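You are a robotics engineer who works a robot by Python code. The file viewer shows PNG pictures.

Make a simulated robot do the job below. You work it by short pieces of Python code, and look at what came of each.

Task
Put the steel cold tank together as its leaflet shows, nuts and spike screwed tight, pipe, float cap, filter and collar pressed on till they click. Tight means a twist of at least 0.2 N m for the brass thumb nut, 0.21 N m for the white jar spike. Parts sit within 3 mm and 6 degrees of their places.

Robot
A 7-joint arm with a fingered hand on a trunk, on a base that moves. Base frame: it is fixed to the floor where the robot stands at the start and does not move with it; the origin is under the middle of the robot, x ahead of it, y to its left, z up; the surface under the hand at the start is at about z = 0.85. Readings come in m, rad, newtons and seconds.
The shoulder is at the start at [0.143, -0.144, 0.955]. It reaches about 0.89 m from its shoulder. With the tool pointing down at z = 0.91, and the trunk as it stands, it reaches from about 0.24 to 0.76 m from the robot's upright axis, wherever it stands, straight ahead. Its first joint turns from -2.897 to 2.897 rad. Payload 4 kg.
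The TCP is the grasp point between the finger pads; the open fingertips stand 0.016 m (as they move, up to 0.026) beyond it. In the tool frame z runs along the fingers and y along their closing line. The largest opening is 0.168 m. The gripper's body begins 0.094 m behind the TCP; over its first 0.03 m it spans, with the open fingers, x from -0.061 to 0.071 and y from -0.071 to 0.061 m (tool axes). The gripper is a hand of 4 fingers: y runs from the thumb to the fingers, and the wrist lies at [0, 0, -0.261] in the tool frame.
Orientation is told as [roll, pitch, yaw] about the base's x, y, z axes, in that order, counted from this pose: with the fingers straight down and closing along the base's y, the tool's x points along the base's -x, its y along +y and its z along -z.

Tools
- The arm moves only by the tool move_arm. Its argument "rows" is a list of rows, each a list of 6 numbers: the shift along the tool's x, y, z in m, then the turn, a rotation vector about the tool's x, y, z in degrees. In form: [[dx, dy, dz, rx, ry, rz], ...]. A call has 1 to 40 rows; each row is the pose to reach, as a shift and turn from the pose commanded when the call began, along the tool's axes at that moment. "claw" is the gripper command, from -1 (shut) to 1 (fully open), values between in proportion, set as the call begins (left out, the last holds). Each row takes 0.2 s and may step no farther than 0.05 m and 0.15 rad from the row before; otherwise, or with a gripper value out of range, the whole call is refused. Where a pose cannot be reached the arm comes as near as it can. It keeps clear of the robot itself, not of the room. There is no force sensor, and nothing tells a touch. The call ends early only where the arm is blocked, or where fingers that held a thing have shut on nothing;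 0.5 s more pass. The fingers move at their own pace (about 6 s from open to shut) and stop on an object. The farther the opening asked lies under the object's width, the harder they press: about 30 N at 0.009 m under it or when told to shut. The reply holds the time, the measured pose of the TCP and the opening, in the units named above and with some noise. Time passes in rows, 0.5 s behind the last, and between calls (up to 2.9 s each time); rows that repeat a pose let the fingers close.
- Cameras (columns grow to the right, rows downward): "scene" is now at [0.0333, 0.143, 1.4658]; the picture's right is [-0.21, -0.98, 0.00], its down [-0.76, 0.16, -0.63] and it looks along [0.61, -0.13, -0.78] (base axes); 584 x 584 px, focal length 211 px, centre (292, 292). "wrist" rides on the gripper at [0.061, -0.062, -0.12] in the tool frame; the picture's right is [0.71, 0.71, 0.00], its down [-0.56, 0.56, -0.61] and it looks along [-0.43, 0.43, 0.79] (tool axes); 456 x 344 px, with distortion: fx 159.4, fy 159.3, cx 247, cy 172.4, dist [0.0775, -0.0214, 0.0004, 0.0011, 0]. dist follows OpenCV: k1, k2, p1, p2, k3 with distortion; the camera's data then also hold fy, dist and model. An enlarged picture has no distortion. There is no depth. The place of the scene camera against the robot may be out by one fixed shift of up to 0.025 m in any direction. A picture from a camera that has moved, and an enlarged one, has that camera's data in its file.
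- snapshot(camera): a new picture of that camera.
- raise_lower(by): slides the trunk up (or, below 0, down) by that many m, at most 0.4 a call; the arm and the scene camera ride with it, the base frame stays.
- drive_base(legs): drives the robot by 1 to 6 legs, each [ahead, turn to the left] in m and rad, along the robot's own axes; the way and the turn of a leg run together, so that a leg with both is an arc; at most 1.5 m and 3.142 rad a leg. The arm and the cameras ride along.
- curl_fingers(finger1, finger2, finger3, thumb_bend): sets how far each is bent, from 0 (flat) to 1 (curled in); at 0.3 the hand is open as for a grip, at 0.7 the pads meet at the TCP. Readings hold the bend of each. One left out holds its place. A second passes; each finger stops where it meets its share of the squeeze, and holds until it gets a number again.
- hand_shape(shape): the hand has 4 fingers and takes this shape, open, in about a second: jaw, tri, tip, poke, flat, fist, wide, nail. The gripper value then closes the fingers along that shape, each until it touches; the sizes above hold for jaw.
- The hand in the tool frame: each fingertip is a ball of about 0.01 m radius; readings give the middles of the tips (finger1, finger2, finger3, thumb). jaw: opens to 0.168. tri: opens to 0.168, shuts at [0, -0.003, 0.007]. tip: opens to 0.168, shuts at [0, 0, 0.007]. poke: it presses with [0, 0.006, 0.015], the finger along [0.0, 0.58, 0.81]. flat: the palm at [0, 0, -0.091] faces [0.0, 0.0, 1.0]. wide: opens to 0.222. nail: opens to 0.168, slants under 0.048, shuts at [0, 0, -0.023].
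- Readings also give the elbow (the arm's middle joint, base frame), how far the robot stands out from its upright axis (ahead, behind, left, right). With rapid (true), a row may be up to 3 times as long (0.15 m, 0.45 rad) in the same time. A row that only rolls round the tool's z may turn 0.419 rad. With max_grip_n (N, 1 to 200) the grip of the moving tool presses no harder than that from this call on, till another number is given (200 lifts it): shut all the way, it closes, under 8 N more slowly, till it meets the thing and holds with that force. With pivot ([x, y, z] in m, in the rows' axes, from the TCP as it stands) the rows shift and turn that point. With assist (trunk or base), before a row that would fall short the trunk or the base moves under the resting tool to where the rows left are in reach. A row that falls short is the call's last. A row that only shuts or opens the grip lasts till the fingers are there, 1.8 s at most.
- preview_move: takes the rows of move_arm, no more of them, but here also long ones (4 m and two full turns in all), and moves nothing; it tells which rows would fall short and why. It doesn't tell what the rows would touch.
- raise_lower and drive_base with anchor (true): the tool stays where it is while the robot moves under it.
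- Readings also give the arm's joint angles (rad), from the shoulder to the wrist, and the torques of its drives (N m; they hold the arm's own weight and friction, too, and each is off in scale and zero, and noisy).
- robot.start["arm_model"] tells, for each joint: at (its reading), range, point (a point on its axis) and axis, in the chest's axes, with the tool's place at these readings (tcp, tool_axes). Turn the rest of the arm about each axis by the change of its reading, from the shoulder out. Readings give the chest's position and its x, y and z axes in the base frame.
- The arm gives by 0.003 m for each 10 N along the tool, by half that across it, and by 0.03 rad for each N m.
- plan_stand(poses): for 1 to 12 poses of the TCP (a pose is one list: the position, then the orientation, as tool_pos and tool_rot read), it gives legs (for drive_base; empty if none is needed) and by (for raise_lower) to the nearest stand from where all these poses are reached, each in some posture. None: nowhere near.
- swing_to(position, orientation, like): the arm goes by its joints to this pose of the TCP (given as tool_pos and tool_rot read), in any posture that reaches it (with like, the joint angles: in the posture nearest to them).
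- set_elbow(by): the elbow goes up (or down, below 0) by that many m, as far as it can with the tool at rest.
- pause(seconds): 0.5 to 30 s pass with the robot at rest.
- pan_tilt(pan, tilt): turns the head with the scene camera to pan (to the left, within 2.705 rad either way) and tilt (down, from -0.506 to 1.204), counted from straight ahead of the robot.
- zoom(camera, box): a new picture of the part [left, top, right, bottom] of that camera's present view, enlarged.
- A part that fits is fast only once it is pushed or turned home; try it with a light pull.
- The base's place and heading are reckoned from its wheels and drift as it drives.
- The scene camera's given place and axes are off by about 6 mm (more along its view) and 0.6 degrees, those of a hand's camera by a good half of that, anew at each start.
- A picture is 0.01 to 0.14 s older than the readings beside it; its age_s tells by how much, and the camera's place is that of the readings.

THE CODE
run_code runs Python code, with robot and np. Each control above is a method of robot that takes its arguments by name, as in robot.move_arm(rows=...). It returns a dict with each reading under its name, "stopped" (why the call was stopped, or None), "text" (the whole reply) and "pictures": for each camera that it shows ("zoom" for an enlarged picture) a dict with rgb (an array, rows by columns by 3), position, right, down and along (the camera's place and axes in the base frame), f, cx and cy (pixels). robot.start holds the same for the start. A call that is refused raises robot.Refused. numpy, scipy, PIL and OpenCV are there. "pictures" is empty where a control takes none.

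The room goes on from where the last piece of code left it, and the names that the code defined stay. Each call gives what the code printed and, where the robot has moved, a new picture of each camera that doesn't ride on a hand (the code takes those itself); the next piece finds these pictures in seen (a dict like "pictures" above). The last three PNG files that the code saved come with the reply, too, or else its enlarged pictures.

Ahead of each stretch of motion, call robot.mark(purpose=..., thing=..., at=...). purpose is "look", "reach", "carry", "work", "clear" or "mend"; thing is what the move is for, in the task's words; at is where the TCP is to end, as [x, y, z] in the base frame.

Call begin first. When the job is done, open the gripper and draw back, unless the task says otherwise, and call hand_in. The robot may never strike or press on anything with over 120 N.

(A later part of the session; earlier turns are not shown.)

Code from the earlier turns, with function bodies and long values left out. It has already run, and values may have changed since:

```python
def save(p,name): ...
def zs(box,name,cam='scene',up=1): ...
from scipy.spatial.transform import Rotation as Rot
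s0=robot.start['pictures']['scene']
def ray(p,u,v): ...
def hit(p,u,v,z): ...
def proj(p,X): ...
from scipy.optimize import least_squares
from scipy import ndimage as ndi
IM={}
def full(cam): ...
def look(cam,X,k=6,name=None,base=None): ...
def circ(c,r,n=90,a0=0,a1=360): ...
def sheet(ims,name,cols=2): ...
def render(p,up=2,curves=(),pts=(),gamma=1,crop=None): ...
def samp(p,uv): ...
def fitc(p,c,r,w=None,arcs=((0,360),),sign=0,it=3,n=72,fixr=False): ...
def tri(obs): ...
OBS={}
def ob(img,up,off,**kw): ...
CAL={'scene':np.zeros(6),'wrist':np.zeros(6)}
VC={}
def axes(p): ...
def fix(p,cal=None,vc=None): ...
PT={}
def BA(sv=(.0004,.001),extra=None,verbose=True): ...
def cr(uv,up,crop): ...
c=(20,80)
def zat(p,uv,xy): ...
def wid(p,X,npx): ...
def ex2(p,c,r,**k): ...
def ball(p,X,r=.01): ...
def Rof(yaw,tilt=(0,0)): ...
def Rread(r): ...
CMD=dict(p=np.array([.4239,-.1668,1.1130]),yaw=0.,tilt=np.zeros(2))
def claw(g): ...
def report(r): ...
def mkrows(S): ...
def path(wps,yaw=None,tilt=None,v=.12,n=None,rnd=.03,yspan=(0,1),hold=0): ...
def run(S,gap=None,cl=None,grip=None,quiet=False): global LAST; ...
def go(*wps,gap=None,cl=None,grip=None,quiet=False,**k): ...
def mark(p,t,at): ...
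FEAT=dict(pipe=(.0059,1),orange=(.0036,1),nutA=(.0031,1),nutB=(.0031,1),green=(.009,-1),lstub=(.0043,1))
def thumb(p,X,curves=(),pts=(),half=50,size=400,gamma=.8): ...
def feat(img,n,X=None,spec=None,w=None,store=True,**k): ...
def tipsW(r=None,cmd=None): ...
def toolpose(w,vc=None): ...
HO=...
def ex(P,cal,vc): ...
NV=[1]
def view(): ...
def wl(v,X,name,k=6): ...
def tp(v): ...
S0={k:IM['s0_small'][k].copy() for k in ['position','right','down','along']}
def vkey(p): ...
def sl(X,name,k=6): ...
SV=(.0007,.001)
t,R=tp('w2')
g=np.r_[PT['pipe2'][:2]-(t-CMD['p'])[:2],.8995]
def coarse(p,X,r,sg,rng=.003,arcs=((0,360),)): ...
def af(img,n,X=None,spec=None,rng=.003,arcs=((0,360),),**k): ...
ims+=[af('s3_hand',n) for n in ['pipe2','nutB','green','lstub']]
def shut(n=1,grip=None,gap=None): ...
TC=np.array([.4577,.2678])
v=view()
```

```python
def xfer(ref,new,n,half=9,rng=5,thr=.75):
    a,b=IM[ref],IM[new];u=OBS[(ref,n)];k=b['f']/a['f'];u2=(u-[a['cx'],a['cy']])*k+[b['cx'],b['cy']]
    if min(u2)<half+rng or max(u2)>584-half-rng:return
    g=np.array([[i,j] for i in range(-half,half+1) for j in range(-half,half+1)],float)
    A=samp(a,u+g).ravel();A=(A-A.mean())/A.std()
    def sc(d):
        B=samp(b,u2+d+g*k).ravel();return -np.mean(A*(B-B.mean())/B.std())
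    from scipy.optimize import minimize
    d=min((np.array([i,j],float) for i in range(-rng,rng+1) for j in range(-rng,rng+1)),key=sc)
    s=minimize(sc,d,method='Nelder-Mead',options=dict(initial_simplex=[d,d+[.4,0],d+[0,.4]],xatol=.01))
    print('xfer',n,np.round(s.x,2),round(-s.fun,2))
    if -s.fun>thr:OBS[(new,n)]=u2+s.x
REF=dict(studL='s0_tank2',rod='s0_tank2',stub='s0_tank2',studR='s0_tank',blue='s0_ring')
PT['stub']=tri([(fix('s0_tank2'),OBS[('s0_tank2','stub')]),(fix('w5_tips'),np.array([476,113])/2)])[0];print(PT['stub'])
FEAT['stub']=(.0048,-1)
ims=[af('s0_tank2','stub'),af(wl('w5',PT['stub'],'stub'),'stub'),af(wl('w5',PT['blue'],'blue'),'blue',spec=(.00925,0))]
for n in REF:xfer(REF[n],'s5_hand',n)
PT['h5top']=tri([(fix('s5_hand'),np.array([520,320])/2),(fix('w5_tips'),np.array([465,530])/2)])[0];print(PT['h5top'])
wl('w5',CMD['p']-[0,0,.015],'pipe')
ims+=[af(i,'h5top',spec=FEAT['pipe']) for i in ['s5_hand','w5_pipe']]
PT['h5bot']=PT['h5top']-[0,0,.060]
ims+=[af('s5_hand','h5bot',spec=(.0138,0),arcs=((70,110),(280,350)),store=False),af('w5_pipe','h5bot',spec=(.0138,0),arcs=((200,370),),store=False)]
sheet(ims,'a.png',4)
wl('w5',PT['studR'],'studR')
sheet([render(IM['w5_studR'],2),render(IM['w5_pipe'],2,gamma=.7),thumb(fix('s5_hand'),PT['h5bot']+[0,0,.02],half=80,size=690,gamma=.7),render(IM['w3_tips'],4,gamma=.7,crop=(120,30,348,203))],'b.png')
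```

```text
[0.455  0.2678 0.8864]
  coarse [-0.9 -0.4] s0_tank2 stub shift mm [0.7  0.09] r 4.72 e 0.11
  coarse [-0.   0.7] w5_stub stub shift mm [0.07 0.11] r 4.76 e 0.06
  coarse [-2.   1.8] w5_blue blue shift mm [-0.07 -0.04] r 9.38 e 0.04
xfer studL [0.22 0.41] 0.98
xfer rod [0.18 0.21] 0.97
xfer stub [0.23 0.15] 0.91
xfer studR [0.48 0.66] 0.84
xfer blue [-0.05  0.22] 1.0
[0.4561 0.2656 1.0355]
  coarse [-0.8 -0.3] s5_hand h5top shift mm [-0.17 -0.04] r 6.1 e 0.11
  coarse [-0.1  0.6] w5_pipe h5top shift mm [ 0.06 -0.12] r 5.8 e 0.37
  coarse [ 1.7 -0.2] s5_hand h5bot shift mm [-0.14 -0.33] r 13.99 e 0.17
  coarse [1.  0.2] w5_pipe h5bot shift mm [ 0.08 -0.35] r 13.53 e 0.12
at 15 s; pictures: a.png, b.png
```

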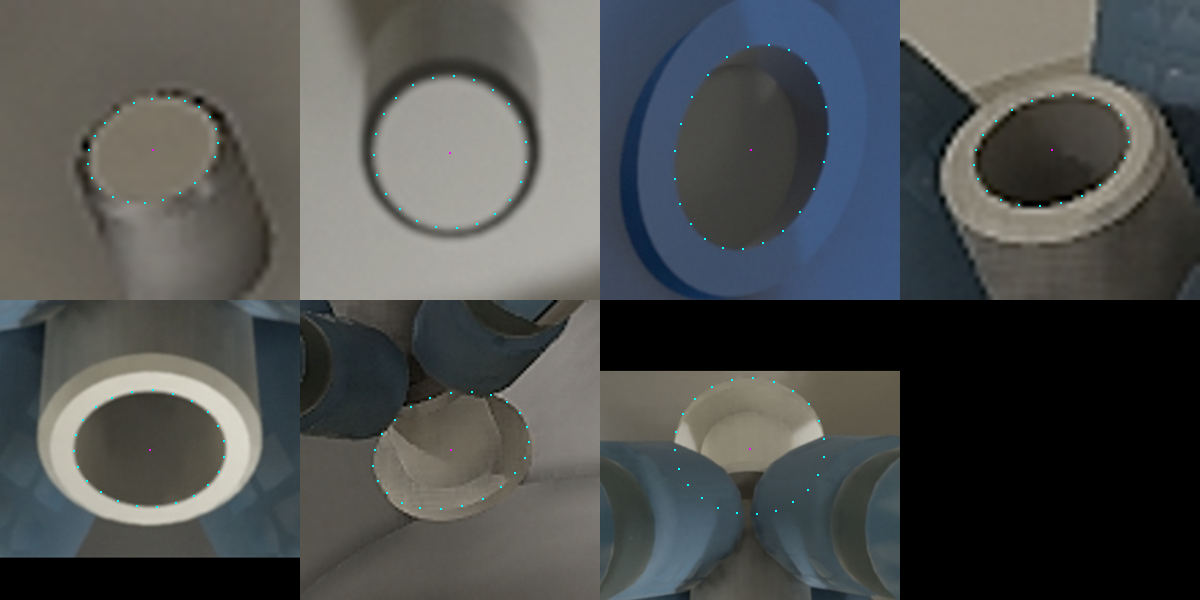

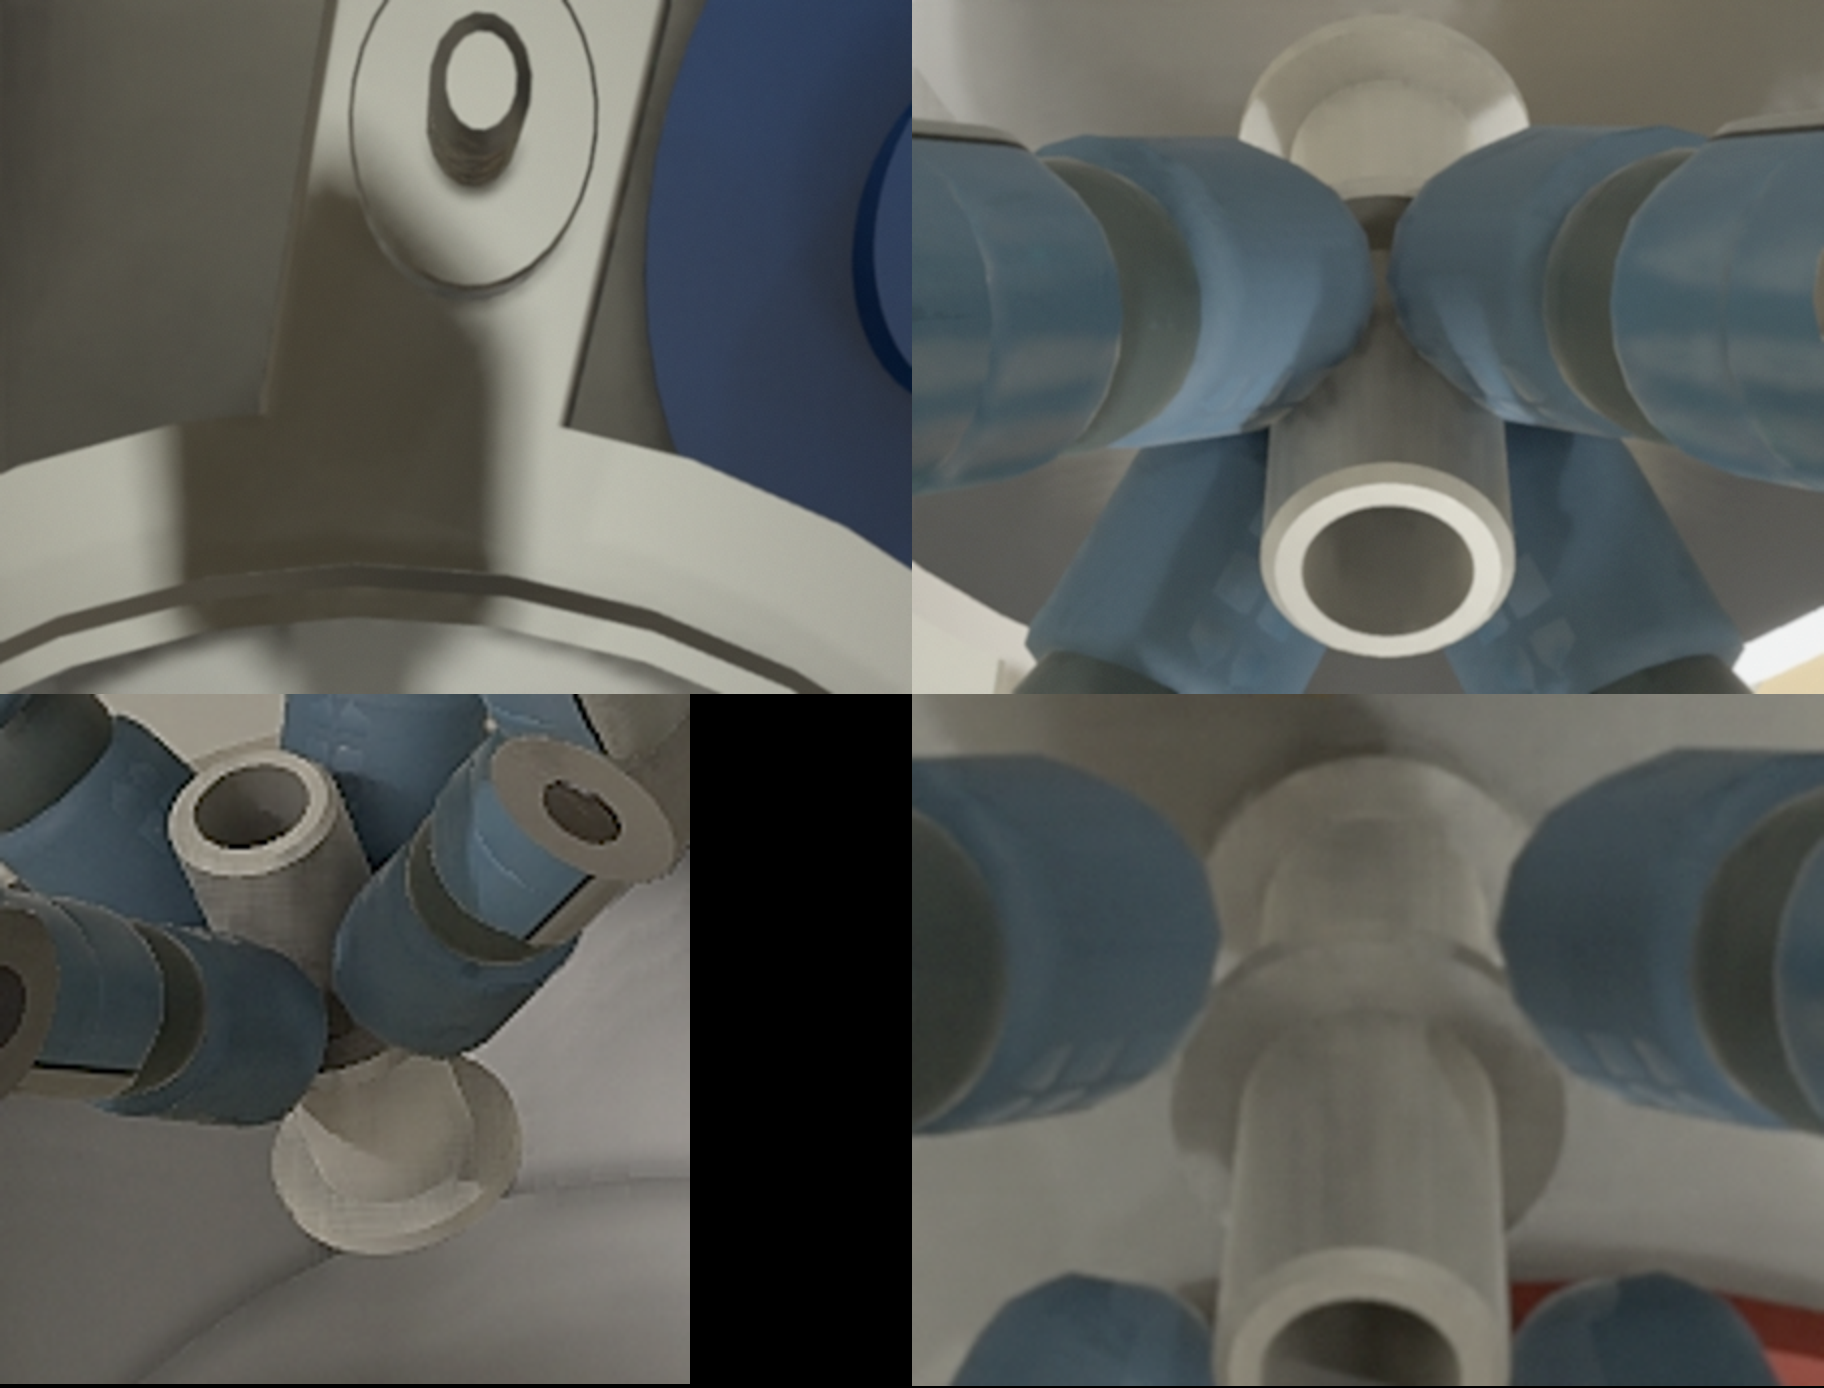

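```python
p=fix('w5_studR');ims=[af('w5_studR','studR',hit(p,481/2,79/2,PT['studR'][2]),spec=(.002,-1),rng=.001)]
BA(extra=ex,sv=SV,verbose=True)
for w in ['w0','w1','w2','w3','w5']:tp(w)
def edges(p,C,ax,r,arcs,w,sg=0,step=5):
    """edge points near a circle; arcs in degrees from the side facing the camera"""
    ax=ax/np.linalg.norm(ax);a=p['position']-C;a-=ax*(a@ax);a/=np.linalg.norm(a);b=np.cross(ax,a);E=[]
    for a0,a1 in arcs:
        for t in np.radians(np.arange(a0,a1+.01,step)):
            u=a*np.cos(t)+b*np.sin(t);q0,q1,q2=proj(p,[C+r*u,C+r*u+1e-4*np.cross(ax,u),C+r*1.01*u]);T=(q1-q0)/np.linalg.norm(q1-q0);N=np.array([T[1],-T[0]]);N*=np.sign(N@(q2-q0))
            s=np.arange(-w-2,w+2.01,.25);v=samp(p,q0+np.outer(s,N))
            if np.isnan(v).any():continue
            g=ndi.gaussian_filter1d(v,3,axis=0,order=1,mode='nearest');m=(np.linalg.norm(g,axis=1) if sg==0 else sg*g.sum(1))[8:-8];i=np.argmax(m)
            if 0<i<len(m)-1 and m[i]>.35:E.append(q0+N*(s[8+i]+.125*(m[i-1]-m[i+1])/(m[i-1]-2*m[i]+m[i+1]-1e-12)))
    return np.array(E).reshape(-1,2)
def circ3(C,ax,r,n=48):
    a=np.cross(ax,[0,1,0]);a/=np.linalg.norm(a);b=np.cross(ax,a);t=np.linspace(0,2*np.pi,n,endpoint=False);return C+r*(np.outer(np.cos(t),a)+np.outer(np.sin(t),b))
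def cres(p,C,ax,r,E):
    if len(E)==0:return np.zeros(0)
    d=np.outer((E[:,0]-p['cx'])/p['f'],p['right'])+np.outer((E[:,1]-p['cy'])/p['f'],p['down'])+p['along']
    t=((C-p['position'])@ax)/(d@ax);X=p['position']+d*t[:,None]-C;return (np.linalg.norm(X,axis=1)-r)*p['f']/t
def fitbody(items,P0,free=('x','y','z','a','b'),ws=(6,3,2,1.5),par=None,size=450,gamma=.7,step=5):
    """items: (img, dz, r, arcs, sign); dz and r are numbers or names in par"""
    q=dict(x=P0[0],y=P0[1],z=P0[2],a=0.,b=0.);q.update(par or {});F={i[0]:fix(i[0]) for i in items}
    def geo(q,it):
        ax=np.array([q['a'],q['b'],1]);ax/=np.linalg.norm(ax);g=lambda s:q[s] if isinstance(s,str) else s
        return np.array([q['x'],q['y'],q['z']])+ax*g(it[1]),ax,g(it[2])
    for w in ws:
        EE=[edges(F[it[0]],*geo(q,it),it[3],w,it[4],step) for it in items]
        f=lambda x:np.concatenate([cres(F[it[0]],*geo({**q,**dict(zip(free,x))},it),E) for it,E in zip(items,EE)])
        s=least_squares(f,[q[k] for k in free],loss='cauchy',f_scale=max(.3,w/5),x_scale='jac');q.update(zip(free,s.x))
    sd=.5*np.sqrt(np.diag(np.linalg.pinv(s.jac.T@s.jac)))
    print('fit',{k:(round(float(q[k]),5),round(float(e),5)) for k,e in zip(free,sd)},'med',round(float(np.median(abs(s.fun))),2),'n',[len(E) for E in EE])
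    ims=[]
    for n,p in F.items():
        cs=[circ3(*geo(q,it)) for it in items if it[0]==n];uv=proj(p,np.concatenate(cs));m=(uv.min(0)+uv.max(0))/2;h=int((uv.max(0)-uv.min(0)).max()*.6+5)
        ims.append(render(p,size/2/h,cs,np.concatenate([E for it,E in zip(items,EE) if it[0]==n]),gamma,crop=(int(m[0])-h,int(m[1])-h,int(m[0])+h,int(m[1])+h)))
    q['P']=np.array([q['x'],q['y'],q['z']]);q['ax']=np.array([q['a'],q['b'],1.]);return q,ims
ALL=((0,355),)
q,ims=fitbody([(i,0,.0061,ALL,1) for i in ['s0_small','w0_small','w1_tips']]+[(i,'h','r',((-80,80),),0) for i in ['s0_small','w0_small','w1_tips']],PT['pipe'],free=('x','y','z','h','r'),par=dict(h=-.0625,r=.0138),ws=(2,1.5,1))
q,im2=fitbody([(i,0,.0061,ALL,1) for i in ['s5_hand','w5_pipe']]+[('s5_hand',-.0625,.0139,((-80,80),),0),('s5_hand',-.0605,.0139,((100,140),),0),('w5_pipe',-.0625,.0139,((-80,80),),-1)],PT['h5top'],par=dict(a=-.02,b=0))
sheet(ims+im2,'a.png',3);print('foot',q['P']-.0625*q['ax'],'stub',PT['stub'])
```

```text
coarse [-0.1  0.1] w5_studR studR shift mm [ 0.05 -0.01] r 2.02 e 0.05
code8:31: RuntimeWarning: invalid value encountered in sqrt
  sd=np.sqrt(np.diag(np.linalg.inv(s.jac.T@s.jac)));sc,_,sX=unpack(sd)
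scene [-1.0271 13.221  -8.4723  3.2345 -2.4313 -7.6534] +- [1.8 1.6 1.5 2.1 2.3 1.9]
wrist [ 4.4001  0.6671  2.7265  0.2576 -0.1977 -1.0099] +- [0.5 0.4 0.5 1.7 2.  2.2]
scene [0.0333 0.143  1.4658] [-0.1   0.01 -0.2  -0.08  0.29 -0.02]
scene [0.0333 0.143  1.4658] [ 0.13 -0.12  0.26  0.27 -0.28 -0.25]
scene [0.0333 0.143  1.4658] [ 0.16 -0.01  0.02 -0.08 -0.17  0.05]
scene [0.0333 0.143  1.4658] [-0.02  0.03 -0.09  0.05  0.13  0.05]
scene [0.0333 0.143  1.4658] [-0.2   0.1   0.   -0.19  0.    0.24]
wrist [ 0.3631 -0.2306  1.2326] [ 0.09  0.61 -0.11 -0.07  0.32  1.12]
wrist [0.4796 0.1834 1.1389] [ 0.31 -0.9  -0.27  0.46 -0.3  -0.21]
wrist [ 0.5854 -0.0584  1.0181] [ 0.35  0.17  0.4  -0.01 -0.14 -0.49]
wrist [ 0.6362 -0.0866  1.1056] [-0.28  0.7  -0.89 -0.25  0.49 -0.13]
wrist [ 0.6403 -0.0738  1.017 ] [-0.44 -0.67  0.87  0.03 -0.26 -0.  ]
Lc [ 0.7406 -0.0156  0.8936] [1.  0.7 1. ] res [0.1, 0.1]
Lf [ 0.7277 -0.0155  0.8705] [1.  0.7 1. ] res [0.2, 0.1]
Lk [ 0.7219 -0.0654  0.8607] [0.9 0.6 1. ] res [0.2, 0.1, 0.2]
Ln [ 0.7442 -0.0537  0.8998] [0.9 0.6 0.9] res [0.2, 0.2, 0.1, 0.1]
blue [0.4212 0.1453 0.8644] [0.6 0.6 0.8] res [0.2, 0.2, 0.1, 0.2, 0.4]
earL [0.4707 0.0853 0.8528] [0.6 0.6 0.8] res [0.7, 0.2, 0.2]
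earR [ 0.4717 -0.1262  0.8526] [0.7 0.6 0.8] res [0.4, 0.3]
green [ 0.5974 -0.1157  0.871 ] [0.8 0.6 0.8] res [0.2, 0.1, 0.1, 0.1, 0.0]
h5top [0.4557 0.2678 1.0318] [0.7 0.8 0.7] res [0.2, 0.1]
lstub [ 0.4515 -0.0203  0.8686] [0.6 0.5 0.7] res [0.3, 0.4, 0.0, 0.1, 0.0, 0.0]
nutA [ 0.6014 -0.0099  0.8629] [0.6 0.5 0.7] res [0.3, 0.1, 0.0, 0.1, 0.1, 0.2, 0.1]
nutB [ 0.6099 -0.0551  0.863 ] [0.6 0.5 0.7] res [0.3, 0.1, 0.2, 0.2, 0.0, 0.2, 0.1, 0.1]
orange [ 0.6595 -0.0589  0.878 ] [0.7 0.6 0.8] res [0.3, 0.1, 0.4, 0.3, 0.2, 0.2]
pipe [0.659  0.0101 0.911 ] [0.6 0.5 0.7] res [0.3, 0.2, 0.0, 0.1]
pipe2 [0.6044 0.0277 0.9107] [0.6 0.5 0.7] res [0.0, 0.0, 0.1]
purple [ 0.6026 -0.2193  0.8527] [1.1 0.7 1.2] res [0.6, 0.3]
rod [-3971.2159 -1622.5375  4777.2975] [4.3921e+10 1.7946e+10 5.2819e+10] res [0.0, 0.0]
stub [0.4555 0.269  0.8822] [0.7 0.7 0.9] res [0.1, 0.1, 0.2]
studL [-7801.9668 -3886.4021  8313.463 ] [nan nan nan] res [0.1, 0.1]
studR [0.4758 0.1633 0.9772] [0.6 0.6 0.7] res [0.4, 0.1, 0.4, 0.1]
vent [ 0.3784 -0.0207  0.8626] [0.6 0.6 0.9] res [0.1, 0.1]
yellow [ 0.6008 -0.2734  0.8606] [1.3 0.8 1.4] res [0.0, 0.0]
w0 tool [ 0.4246 -0.1676  1.1122] minus cmd mm [ 0.46  0.6  -0.83] rot mrad [-0.7 -0.3 -0.5]
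w1 tool [ 0.6547 -0.0005  0.9844] minus cmd mm [-0.46  0.93 -0.63] rot mrad [-0.7 -0.7  1.5]
w2 tool [0.6586 0.0109 0.8975] minus cmd mm [-0.66  0.86 -1.04] rot mrad [-1.2  0.4  1.4]
w3 tool [0.6046 0.0272 0.8981] minus cmd mm [-0.69  0.17 -1.36] rot mrad [-0.9 -0.8  1.6]
w5 tool [0.4568 0.2669 1.0183] minus cmd mm [-0.89 -0.91 -1.7 ] rot mrad [-0.4 -0.3 -4.2]
fit {'x': (0.65902, 8e-05), 'y': (0.01017, 5e-05), 'z': (0.91081, 7e-05), 'h': (-0.06271, 0.00023), 'r': (0.01315, 0.00018)} med 0.22 n [72, 67, 72, 28, 22, 20]
fit {'x': (0.45566, 1e-05), 'y': (0.26783, 3e-05), 'z': (1.03182, 4e-05), 'a': (-0.02404, 0.00075), 'b': (0.01262, 0.00077)} med 0.17 n [72, 72, 33, 6, 33]
foot [0.4572 0.267  0.9693] stub [0.4555 0.269  0.8822]
at 15 s; pictures: a.png
```

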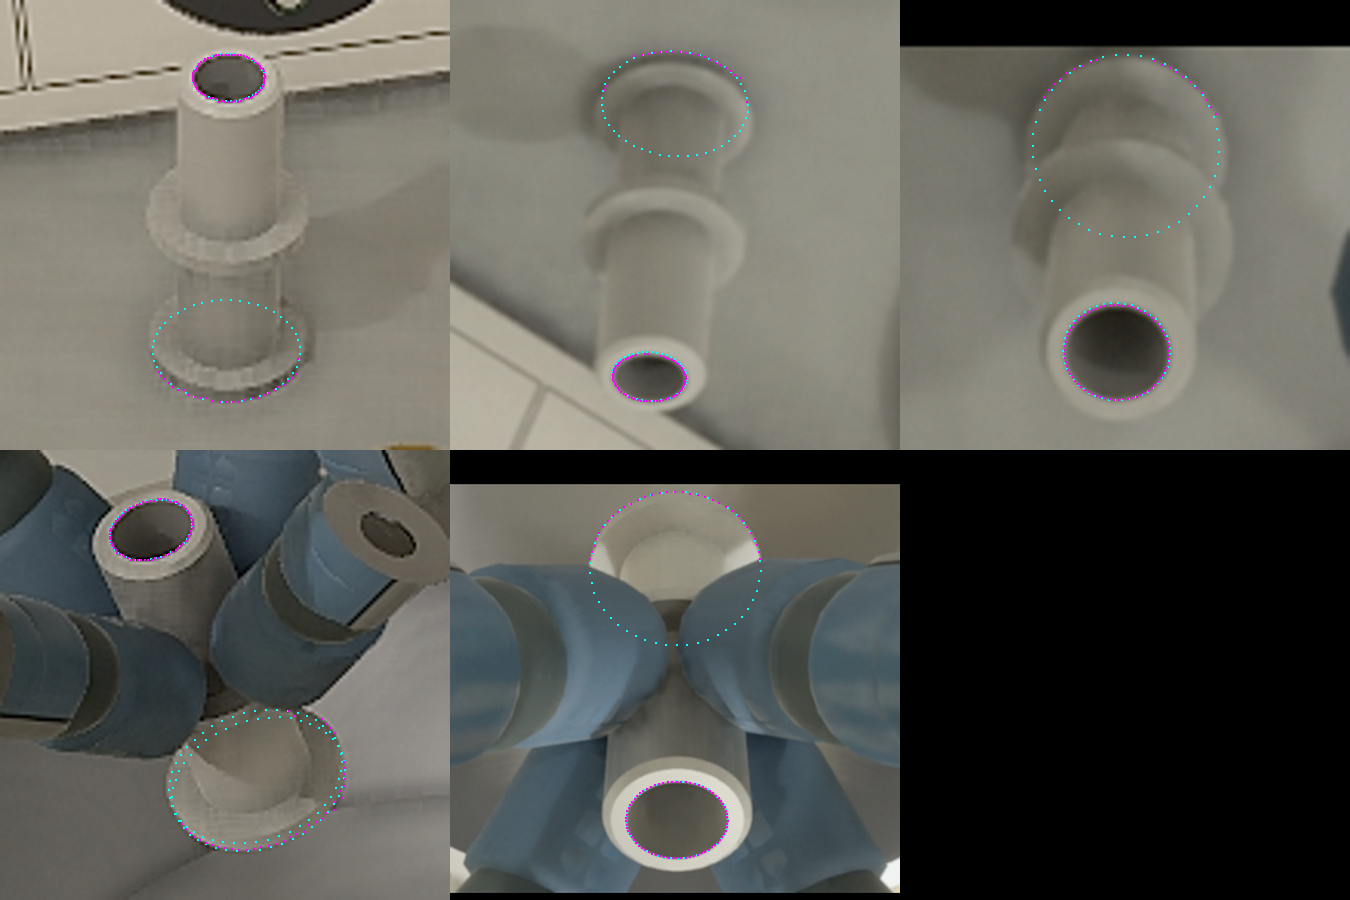

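```python
def ex(P,cal,vc):
    r=[(P['earL'][2]-P['earR'][2])/.0005,(P['nutA'][2]-P['nutB'][2])/.0002,(P['studL'][2]-P['studR'][2])/.0002,(P['rod'][0]-P['stub'][0])/.002]
    for i,w,T,uv,s in HO:
        t,R=toolpose(w,vc);r+=list(((proj(fix(i,cal,vc),t+T@R.T)-uv)/s).ravel())
    return r
PT['studL']=hit(fix('s0_tank2'),*OBS[('s0_tank2','studL')],PT['studR'][2]);o,d=ray(fix('s0_tank2'),*OBS[('s0_tank2','rod')]);PT['rod']=o+d*(PT['stub'][0]-o[0])/d[0];print(PT['studL'],PT['rod'])
def BA(sv=SV,extra=ex,verbose=False,show=()):
    from collections import Counter
    cnt=Counter(n[1] for n in {(vkey(IM[i]),n) for i,n in OBS});names=[n for n in sorted(cnt) if cnt[n]>1]
    O=[(i,n,uv) for (i,n),uv in OBS.items() if n in names]
    imgs=sorted({o[0] for o in O});vs=sorted({vkey(IM[i]) for i in imgs})
    X0=np.array([PT[n] if n in PT else tri([(fix(i),uv) for i,m,uv in O if m==n])[0] for n in names])
    rep={vkey(IM[i]):IM[i] for i in imgs};RV=np.array([axes(rep[v]) for v in vs]);PV=np.array([rep[v]['position'] for v in vs]);isw=np.array([v[0]=='wrist' for v in vs])
    vi=np.array([vs.index(vkey(IM[i])) for i,n,uv in O]);ni=np.array([names.index(n) for i,n,uv in O]);UV=np.array([(uv-[IM[i]['cx'],IM[i]['cy']]) for i,n,uv in O]);FF=np.array([IM[i]['f'] for i,n,uv in O])[:,None]
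    def unpack(x):
        return {'scene':x[:6],'wrist':x[6:12]},{v:x[12+6*k:18+6*k] for k,v in enumerate(vs)},x[12+6*len(vs):].reshape(-1,3)
    def rp(x):
        V=x[12:12+6*len(vs)].reshape(-1,6);X=x[12+6*len(vs):].reshape(-1,3);C=np.where(isw[:,None],x[6:12],x[:6])
        P=PV+np.einsum('nij,nj->ni',RV,C[:,:3])+V[:,:3];R=Rot.from_rotvec(V[:,3:]).as_matrix()@RV@Rot.from_rotvec(C[:,3:]).as_matrix()
        Y=np.einsum('nji,nj->ni',R[vi],X[ni]-P[vi]);return FF*Y[:,:2]/Y[:,2:]-UV,V,X
    def f(x):
        e,V,X=rp(x);cal,vc,X=unpack(x)
        return np.concatenate([(e/.4).ravel(),x[:3]/.015,x[3:6]/.01,x[6:9]/.004,x[9:12]/.006,(V[:,:3]/sv[0]).ravel(),(V[:,3:]/sv[1]).ravel(),((X-X0)/.05).ravel(),extra(dict(zip(names,X)),cal,vc)])
    s=least_squares(f,np.r_[CAL['scene'],CAL['wrist'],np.concatenate([VC.get(v,np.zeros(6)) for v in vs]),X0.ravel()],x_scale='jac',loss='soft_l1',f_scale=2,max_nfev=12)
    cal,vc,X=unpack(s.x);CAL.update(cal);VC.clear();VC.update(vc);PT.update(zip(names,X));e=np.linalg.norm(rp(s.x)[0],axis=1)
    print('BA med',round(np.median(e),2),'bad',[(O[k][0],O[k][1],round(float(e[k]),1)) for k in np.where(e>1)[0]],'wrist cal',np.round(cal['wrist']*1e3,2))
    for n in show:print(' ',n,PT[n])
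def aim(v,Xcur,Xt,dt=(0,0),dyaw=0):
    t,R=toolpose(v);dR=Rot.from_rotvec([dt[0],dt[1],np.radians(dyaw)]).as_matrix()
    return IM[v]['cmd']['p']+np.array(Xt)-dR@(Xcur-t)-t
foot=q['P']-.0625*q['ax'];dt=np.array([q['b'],-q['a']])
g=aim('w5',foot,PT['stub']+[0,0,.03],dt);print(g)
go(g,tilt=dt,n=6)
v=view();tp(v)
render(fix(v),3,pts=proj(fix(v),list(PT.values()))).save('a.png')
render(IM[wl(v,CMD['p']-[0,0,.03],'pipe',5)],2,gamma=.7).save('b.png')
render(IM[sl(CMD['p']-[0,0,.03],'hand')],2).save('c.png')
```

```text
[0.4751 0.3749 0.9772] [0.4555 0.326  0.9379]
[0.4572 0.2691 0.9629]
stopped: None | t 16.9 pos [0.4569, 0.2702, 0.9614] rot [0.026, 0.003, 1.05] err mm [-0.3  1.1 -1.5] gap 0.0169
  tips [[0.015, -0.0001, 0.0055], [0.0001, 0.0145, 0.0052], [-0.0131, -0.0006, 0.0043], [-0.0001, -0.0139, 0.0052]] bend [0.68, 0.68, 0.68, 0.66]
  q [0.298, -1.192, 0.314, 1.557, -0.087, 1.278, -1.644] tau [0.49, -0.34, -14.75, -5.71, -0.19, 0.08, 0.1] chest [0.0011, 0.001, 1.0344]
w6 tool [0.4564 0.2683 0.9617] minus cmd mm [-0.81 -0.85 -1.16] rot mrad [-1.7  0.3  2.6]
at 17 s; pictures: scene, a.png, b.png, c.png
```

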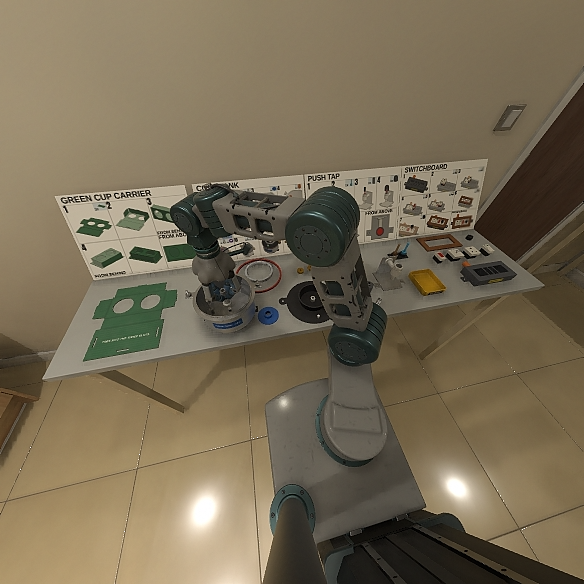

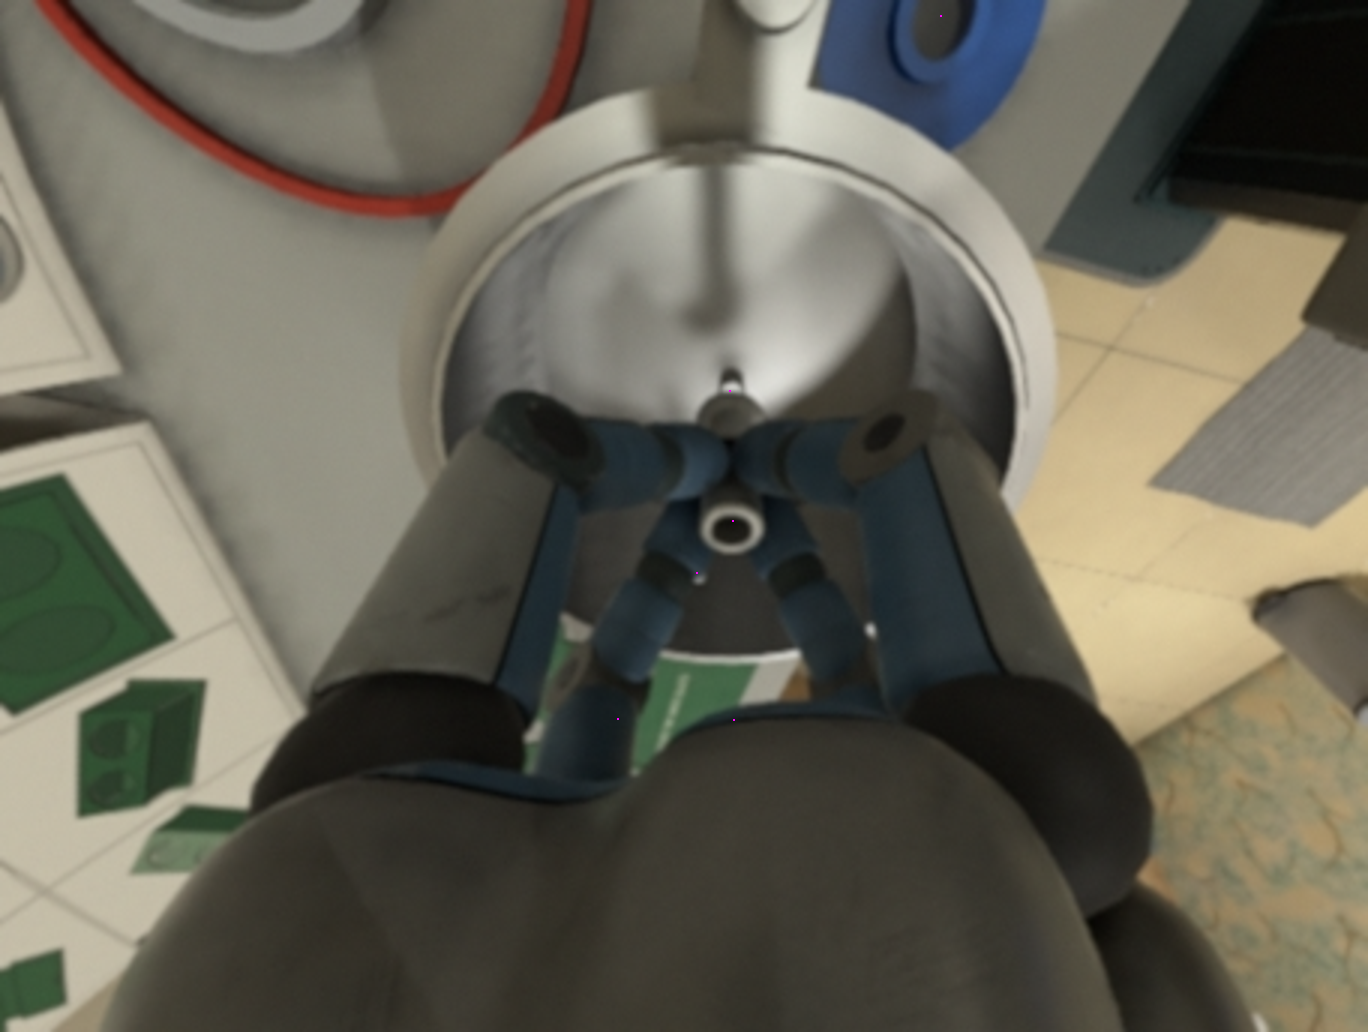

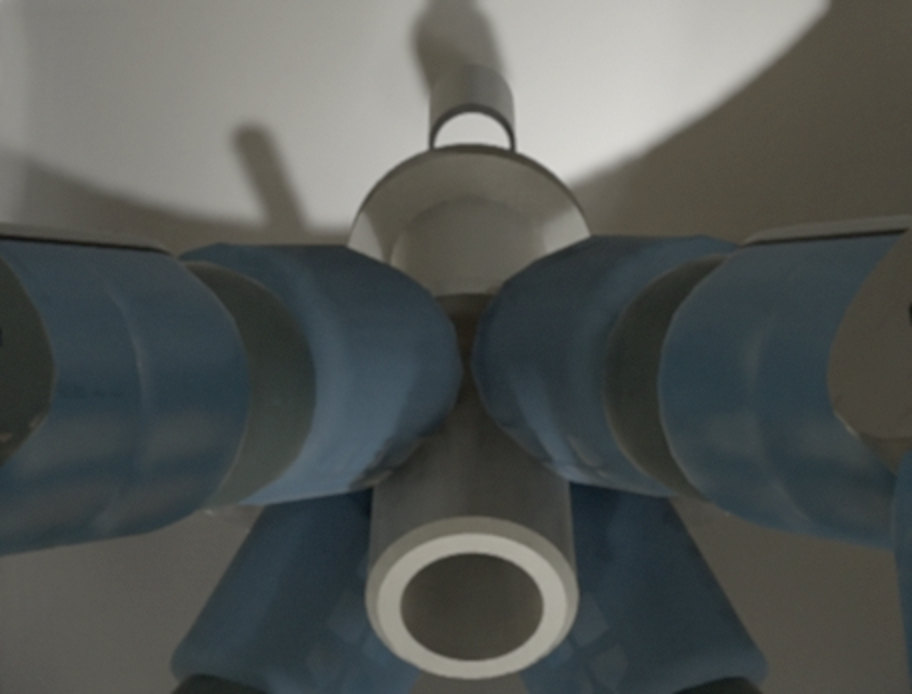

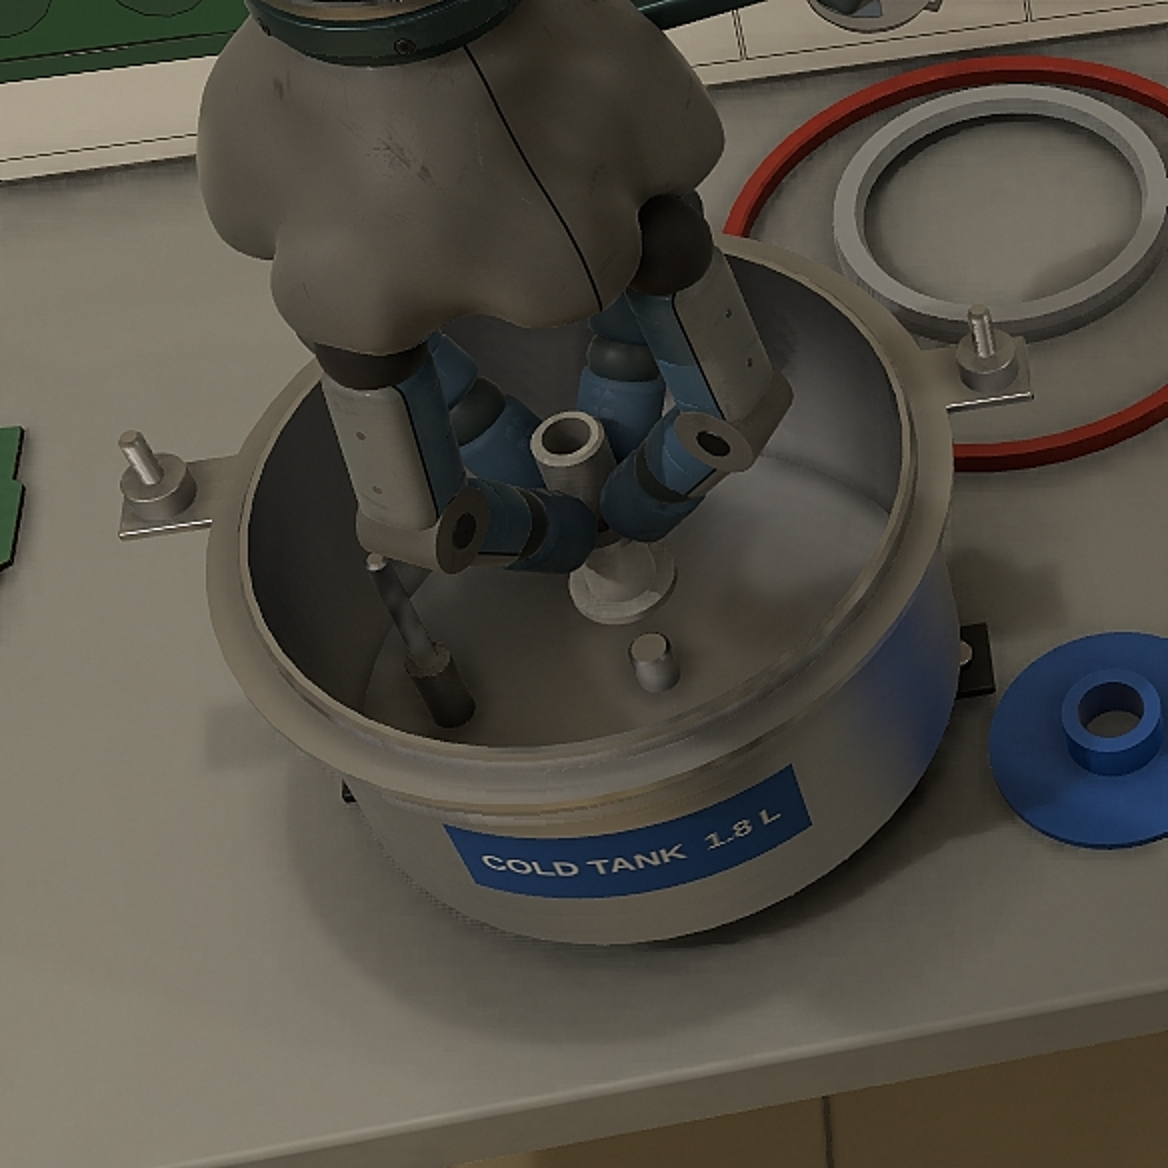

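```python
for n in ['studL','stub','studR','blue']:xfer(REF[n],'s6_hand',n)
PT['h6top']=tri([(fix('s6_hand'),np.array([566,435])/2),(fix('w6_pipe'),np.array([472,607])/2)])[0]
ims=[af(i,'h6top',spec=FEAT['pipe']) for i in ['s6_hand','w6_pipe']]
ims.append(af('w6_pipe','stub',arcs=((205,365),),fixr=True,rng=.002))
wl('w6',PT['rod'],'rod');p=fix('w6_rod');ims.append(thumb(p,PT['rod'],half=30,size=300,pts=proj(p,PT['rod'])));print(proj(p,PT['rod']))
p=fix('s0_tank2');ims.append(thumb(p,PT['rod'],half=15,size=300,pts=proj(p,PT['rod'])))
ims.append(af(wl('w6',PT['blue'],'blue'),'blue',spec=(.00925,0),fixr=True))
sheet(ims,'a.png',3)
```

```text
xfer studL [ 0.43 -0.02] 0.98
xfer stub [0.31 0.07] 0.94
xfer studR [0.52 0.46] 0.83
xfer blue [-0.05  0.12] 0.99
  coarse [-0.2 -0.2] s6_hand h6top shift mm [-0.31 -0.  ] r 6.06 e 0.08
  coarse [0.1 0.2] w6_pipe h6top shift mm [-0.08  0.03] r 6.04 e 0.07
  coarse [-0.5  0.4] w6_pipe stub shift mm [0.04 0.1 ] r 4.8 e 0.12
[[226.9693 174.1376]]
  coarse [-1.   0.4] w6_blue blue shift mm [ 0.11 -0.05] r 9.25 e 0.27
at 17 s; pictures: a.png
```

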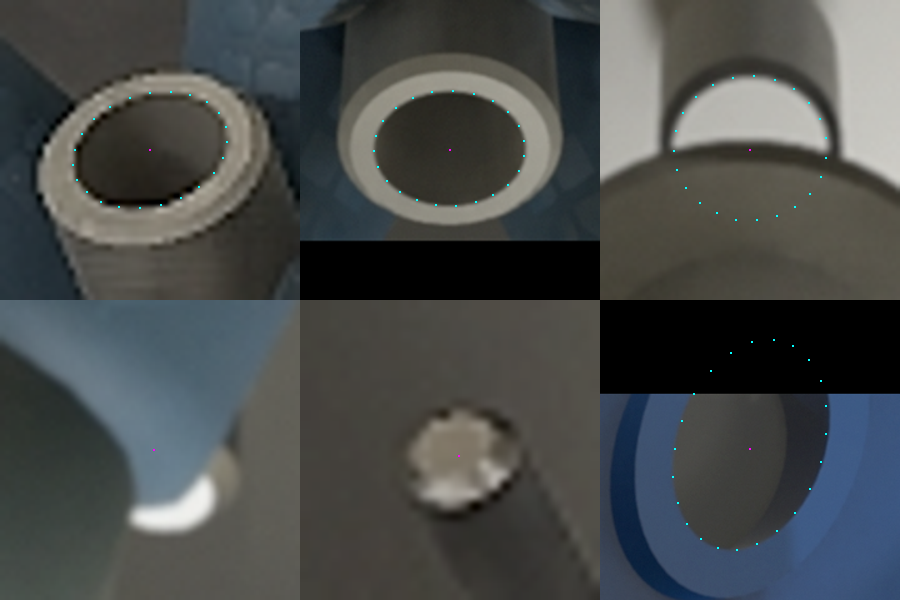

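```python
OBS[('w6_rod','rod')]=np.array([226.97+3.6,174.14+10.4]);OBS[('s0_tank2','rod')]+=[-.4,-.5];OBS[('s5_hand','rod')]+=[-.4,-.5]
BA(show=['stub','rod','studL','studR','blue']);tp('w5');tp('w6')
def fitpipe(s,w,X,**k):
    return fitbody([(i,0,.0061,ALL,1) for i in [s,w]]+[(s,-.0625,.0139,((-80,80),),0),(s,-.0605,.0139,((100,130),),0),(w,-.0625,.0139,((-80,-25),(25,80)),0)],X,**k)
q,ims=fitpipe('s6_hand','w6_pipe',PT['h6top'],ws=(3,2,1.5))
foot=q['P']-.0625*q['ax'];print(foot,foot-PT['stub'])
t2=fix('s0_tank2');print('floor',zat(t2,cr((944,806),3,c),PT['stub']),'rod shoulder',zat(t2,cr((597,780),3,c),PT['rod']),zat(t2,cr((637,856),3,c),PT['rod']))
for nm,a in dict(A=0,B=215,C=95,D=315).items():wl('w6',np.r_[PT['stub'][:2],.957]+.08*np.array([np.cos(np.radians(a)),np.sin(np.radians(a)),0]),'rim'+nm,4)
q2,im2=fitbody([(i,0,'r',ALL,1) for i in ['s0_tank2','w6_rimA','w6_rimB','w6_rimC']],np.r_[PT['stub'][:2],.959],free=('x','y','z','r'),par=dict(r=.081),ws=(10,6,3,2),step=2)
sheet(ims+im2,'a.png',3)
```

```text
BA med 0.15 bad [] wrist cal [ 4.4   0.66  2.72  0.25 -0.2  -1.12]
  stub [0.4555 0.2689 0.8821]
  rod [0.4548 0.326  0.9395]
  studL [0.4751 0.375  0.9772]
  studR [0.4758 0.1633 0.9772]
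  blue [0.4211 0.1453 0.8644]
w5 tool [0.4568 0.2669 1.0182] minus cmd mm [-0.87 -0.91 -1.76] rot mrad [-0.3 -0.1 -4.7]
w6 tool [0.4567 0.2679 0.961 ] minus cmd mm [-0.49 -1.22 -1.9 ] rot mrad [-2.4 -1.2  3.4]
fit {'x': (0.45587, 2e-05), 'y': (0.26877, 4e-05), 'z': (0.97452, 4e-05), 'a': (-0.001, 0.00118), 'b': (0.00056, 0.00103)} med 0.16 n [72, 72, 30, 7, 24]
[0.4559 0.2687 0.912 ] [ 0.0004 -0.0002  0.0299]
floor [0.4554 0.2694 0.8679] rod shoulder [0.4549 0.3257 0.8937] [0.455  0.3256 0.8686]
fit {'x': (0.45542, 2e-05), 'y': (0.269, 3e-05), 'z': (0.95908, 3e-05), 'r': (0.0818, 2e-05)} med 0.17 n [173, 25, 26, 33]
at 17 s; pictures: a.png
```

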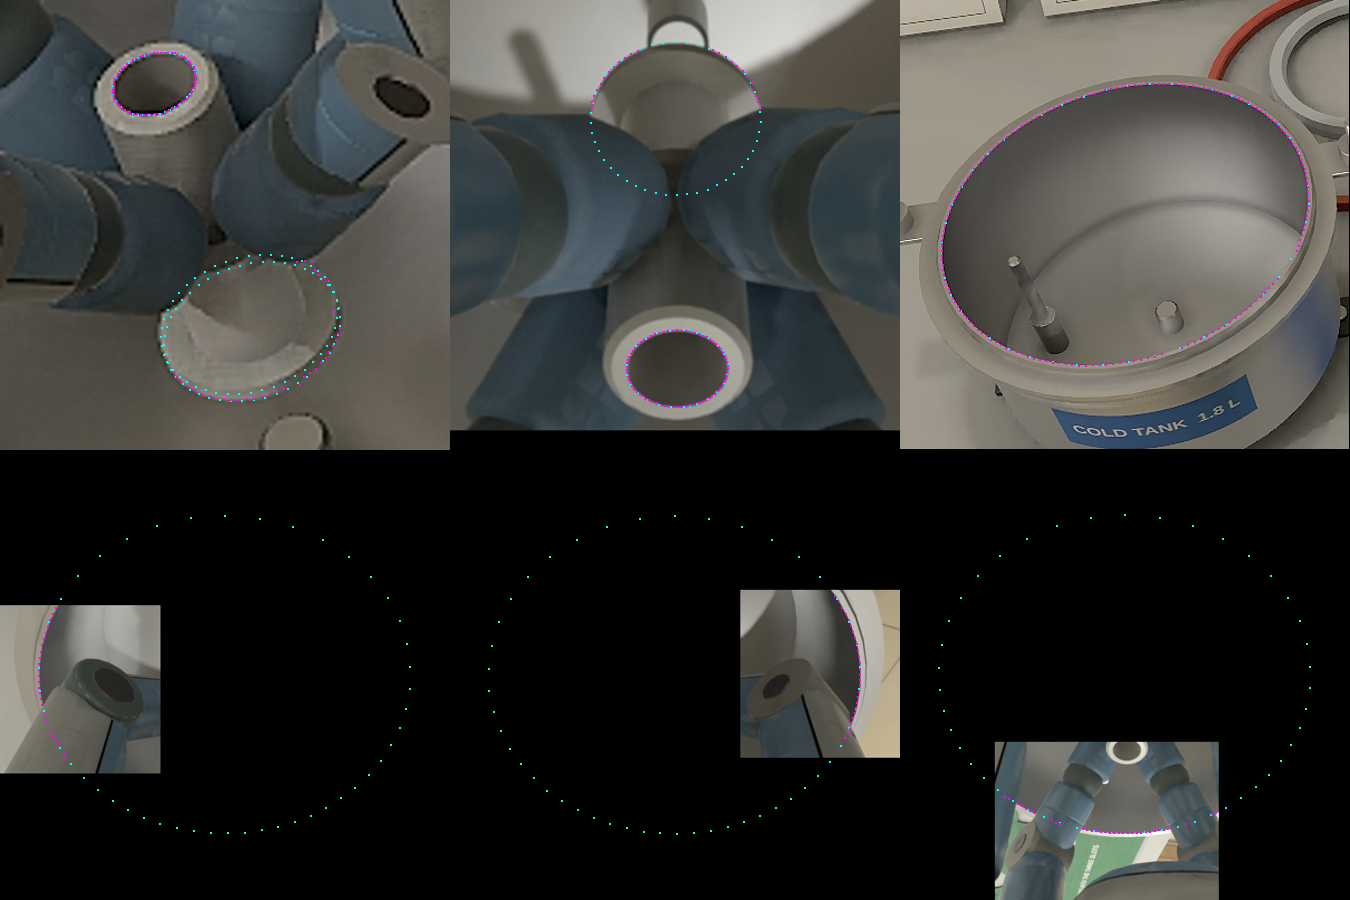

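```python
TC=np.array([.45546,.26895])
g=aim('w6',foot,[*TC,.875]);print(g)
go(g+[0,0,.02],g,n=7)
def chk(Xtop):
    v=view();tp(v);w=wl(v,CMD['p']-[0,0,.03],'pipe',5);s=sl(CMD['p']-[0,0,.03],'hand')
    for n in ['studL','studR','blue']:xfer(REF[n],s,n)
    return v,w,s
v,w,s=chk(None)
def rimfix(v,azs=(0,215,95),step=2):
    its=[(wl(v,np.r_[TC,.959]+.08*np.array([np.cos(np.radians(a)),np.sin(np.radians(a)),0]),'rim%d'%a,3),0,.0818,ALL,1) for a in azs]
    q2,im=fitbody(its,np.r_[TC,.9591],free=('x','y','z'),ws=(8,5,3,2),step=step)
    k=vkey(IM[v]);VC[k]=VC.get(k,np.zeros(6))-np.r_[q2['P']-np.r_[TC,.9591],0,0,0];tp(v);return im
rimfix(v)
X=np.r_[TC,.875+.0625];q,ims=fitbody([(i,0,.0061,ALL,1) for i in [s,w]]+[(w,-.0625,.0139,((-80,80),),0)],X)
print(q['P']-.0625*q['ax'])
sheet(ims+[render(IM[s],450/300,crop=(150,150,450,450))],'a.png',3)
```

```text
[0.4567 0.2693 0.9259]
stopped: None | t 18.8 pos [0.4565, 0.2702, 0.9253] rot [0.026, 0.003, 1.05] err mm [-0.2  0.9 -0.6] gap 0.0169
  tips [[0.015, -0.0001, 0.0055], [0.0001, 0.0145, 0.0052], [-0.0131, -0.0006, 0.0043], [-0.0001, -0.0139, 0.0052]] bend [0.68, 0.68, 0.68, 0.66]
  q [0.316, -1.222, 0.358, 1.627, -0.063, 1.162, -1.658] tau [1.16, -0.56, -15.26, -5.33, -0.14, 0.05, 0.09] chest [0.001, 0.001, 1.0344]
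w7 tool [0.4557 0.2702 0.925 ] minus cmd mm [-1.06  0.85 -0.86] rot mrad [-0.8  0.5  2.7]
xfer studL [0.38 0.06] 0.98
xfer studR [0.54 0.16] 0.94
xfer blue [0.33 0.11] 1.0
fit {'x': (0.45516, 3e-05), 'y': (0.27079, 4e-05), 'z': (0.96019, 3e-05)} med 0.32 n [27, 31, 28]
w7 tool [0.456  0.2683 0.9239] minus cmd mm [-0.76 -1.   -1.95] rot mrad [-0.8  0.5  2.7]
fit {'x': (0.45523, 2e-05), 'y': (0.26906, 6e-05), 'z': (0.93767, 8e-05), 'a': (0.00345, 0.00084), 'b': (-0.00179, 0.00072)} med 0.25 n [72, 72, 33]
[0.455  0.2692 0.8752]
at 19 s; pictures: scene, a.png
```

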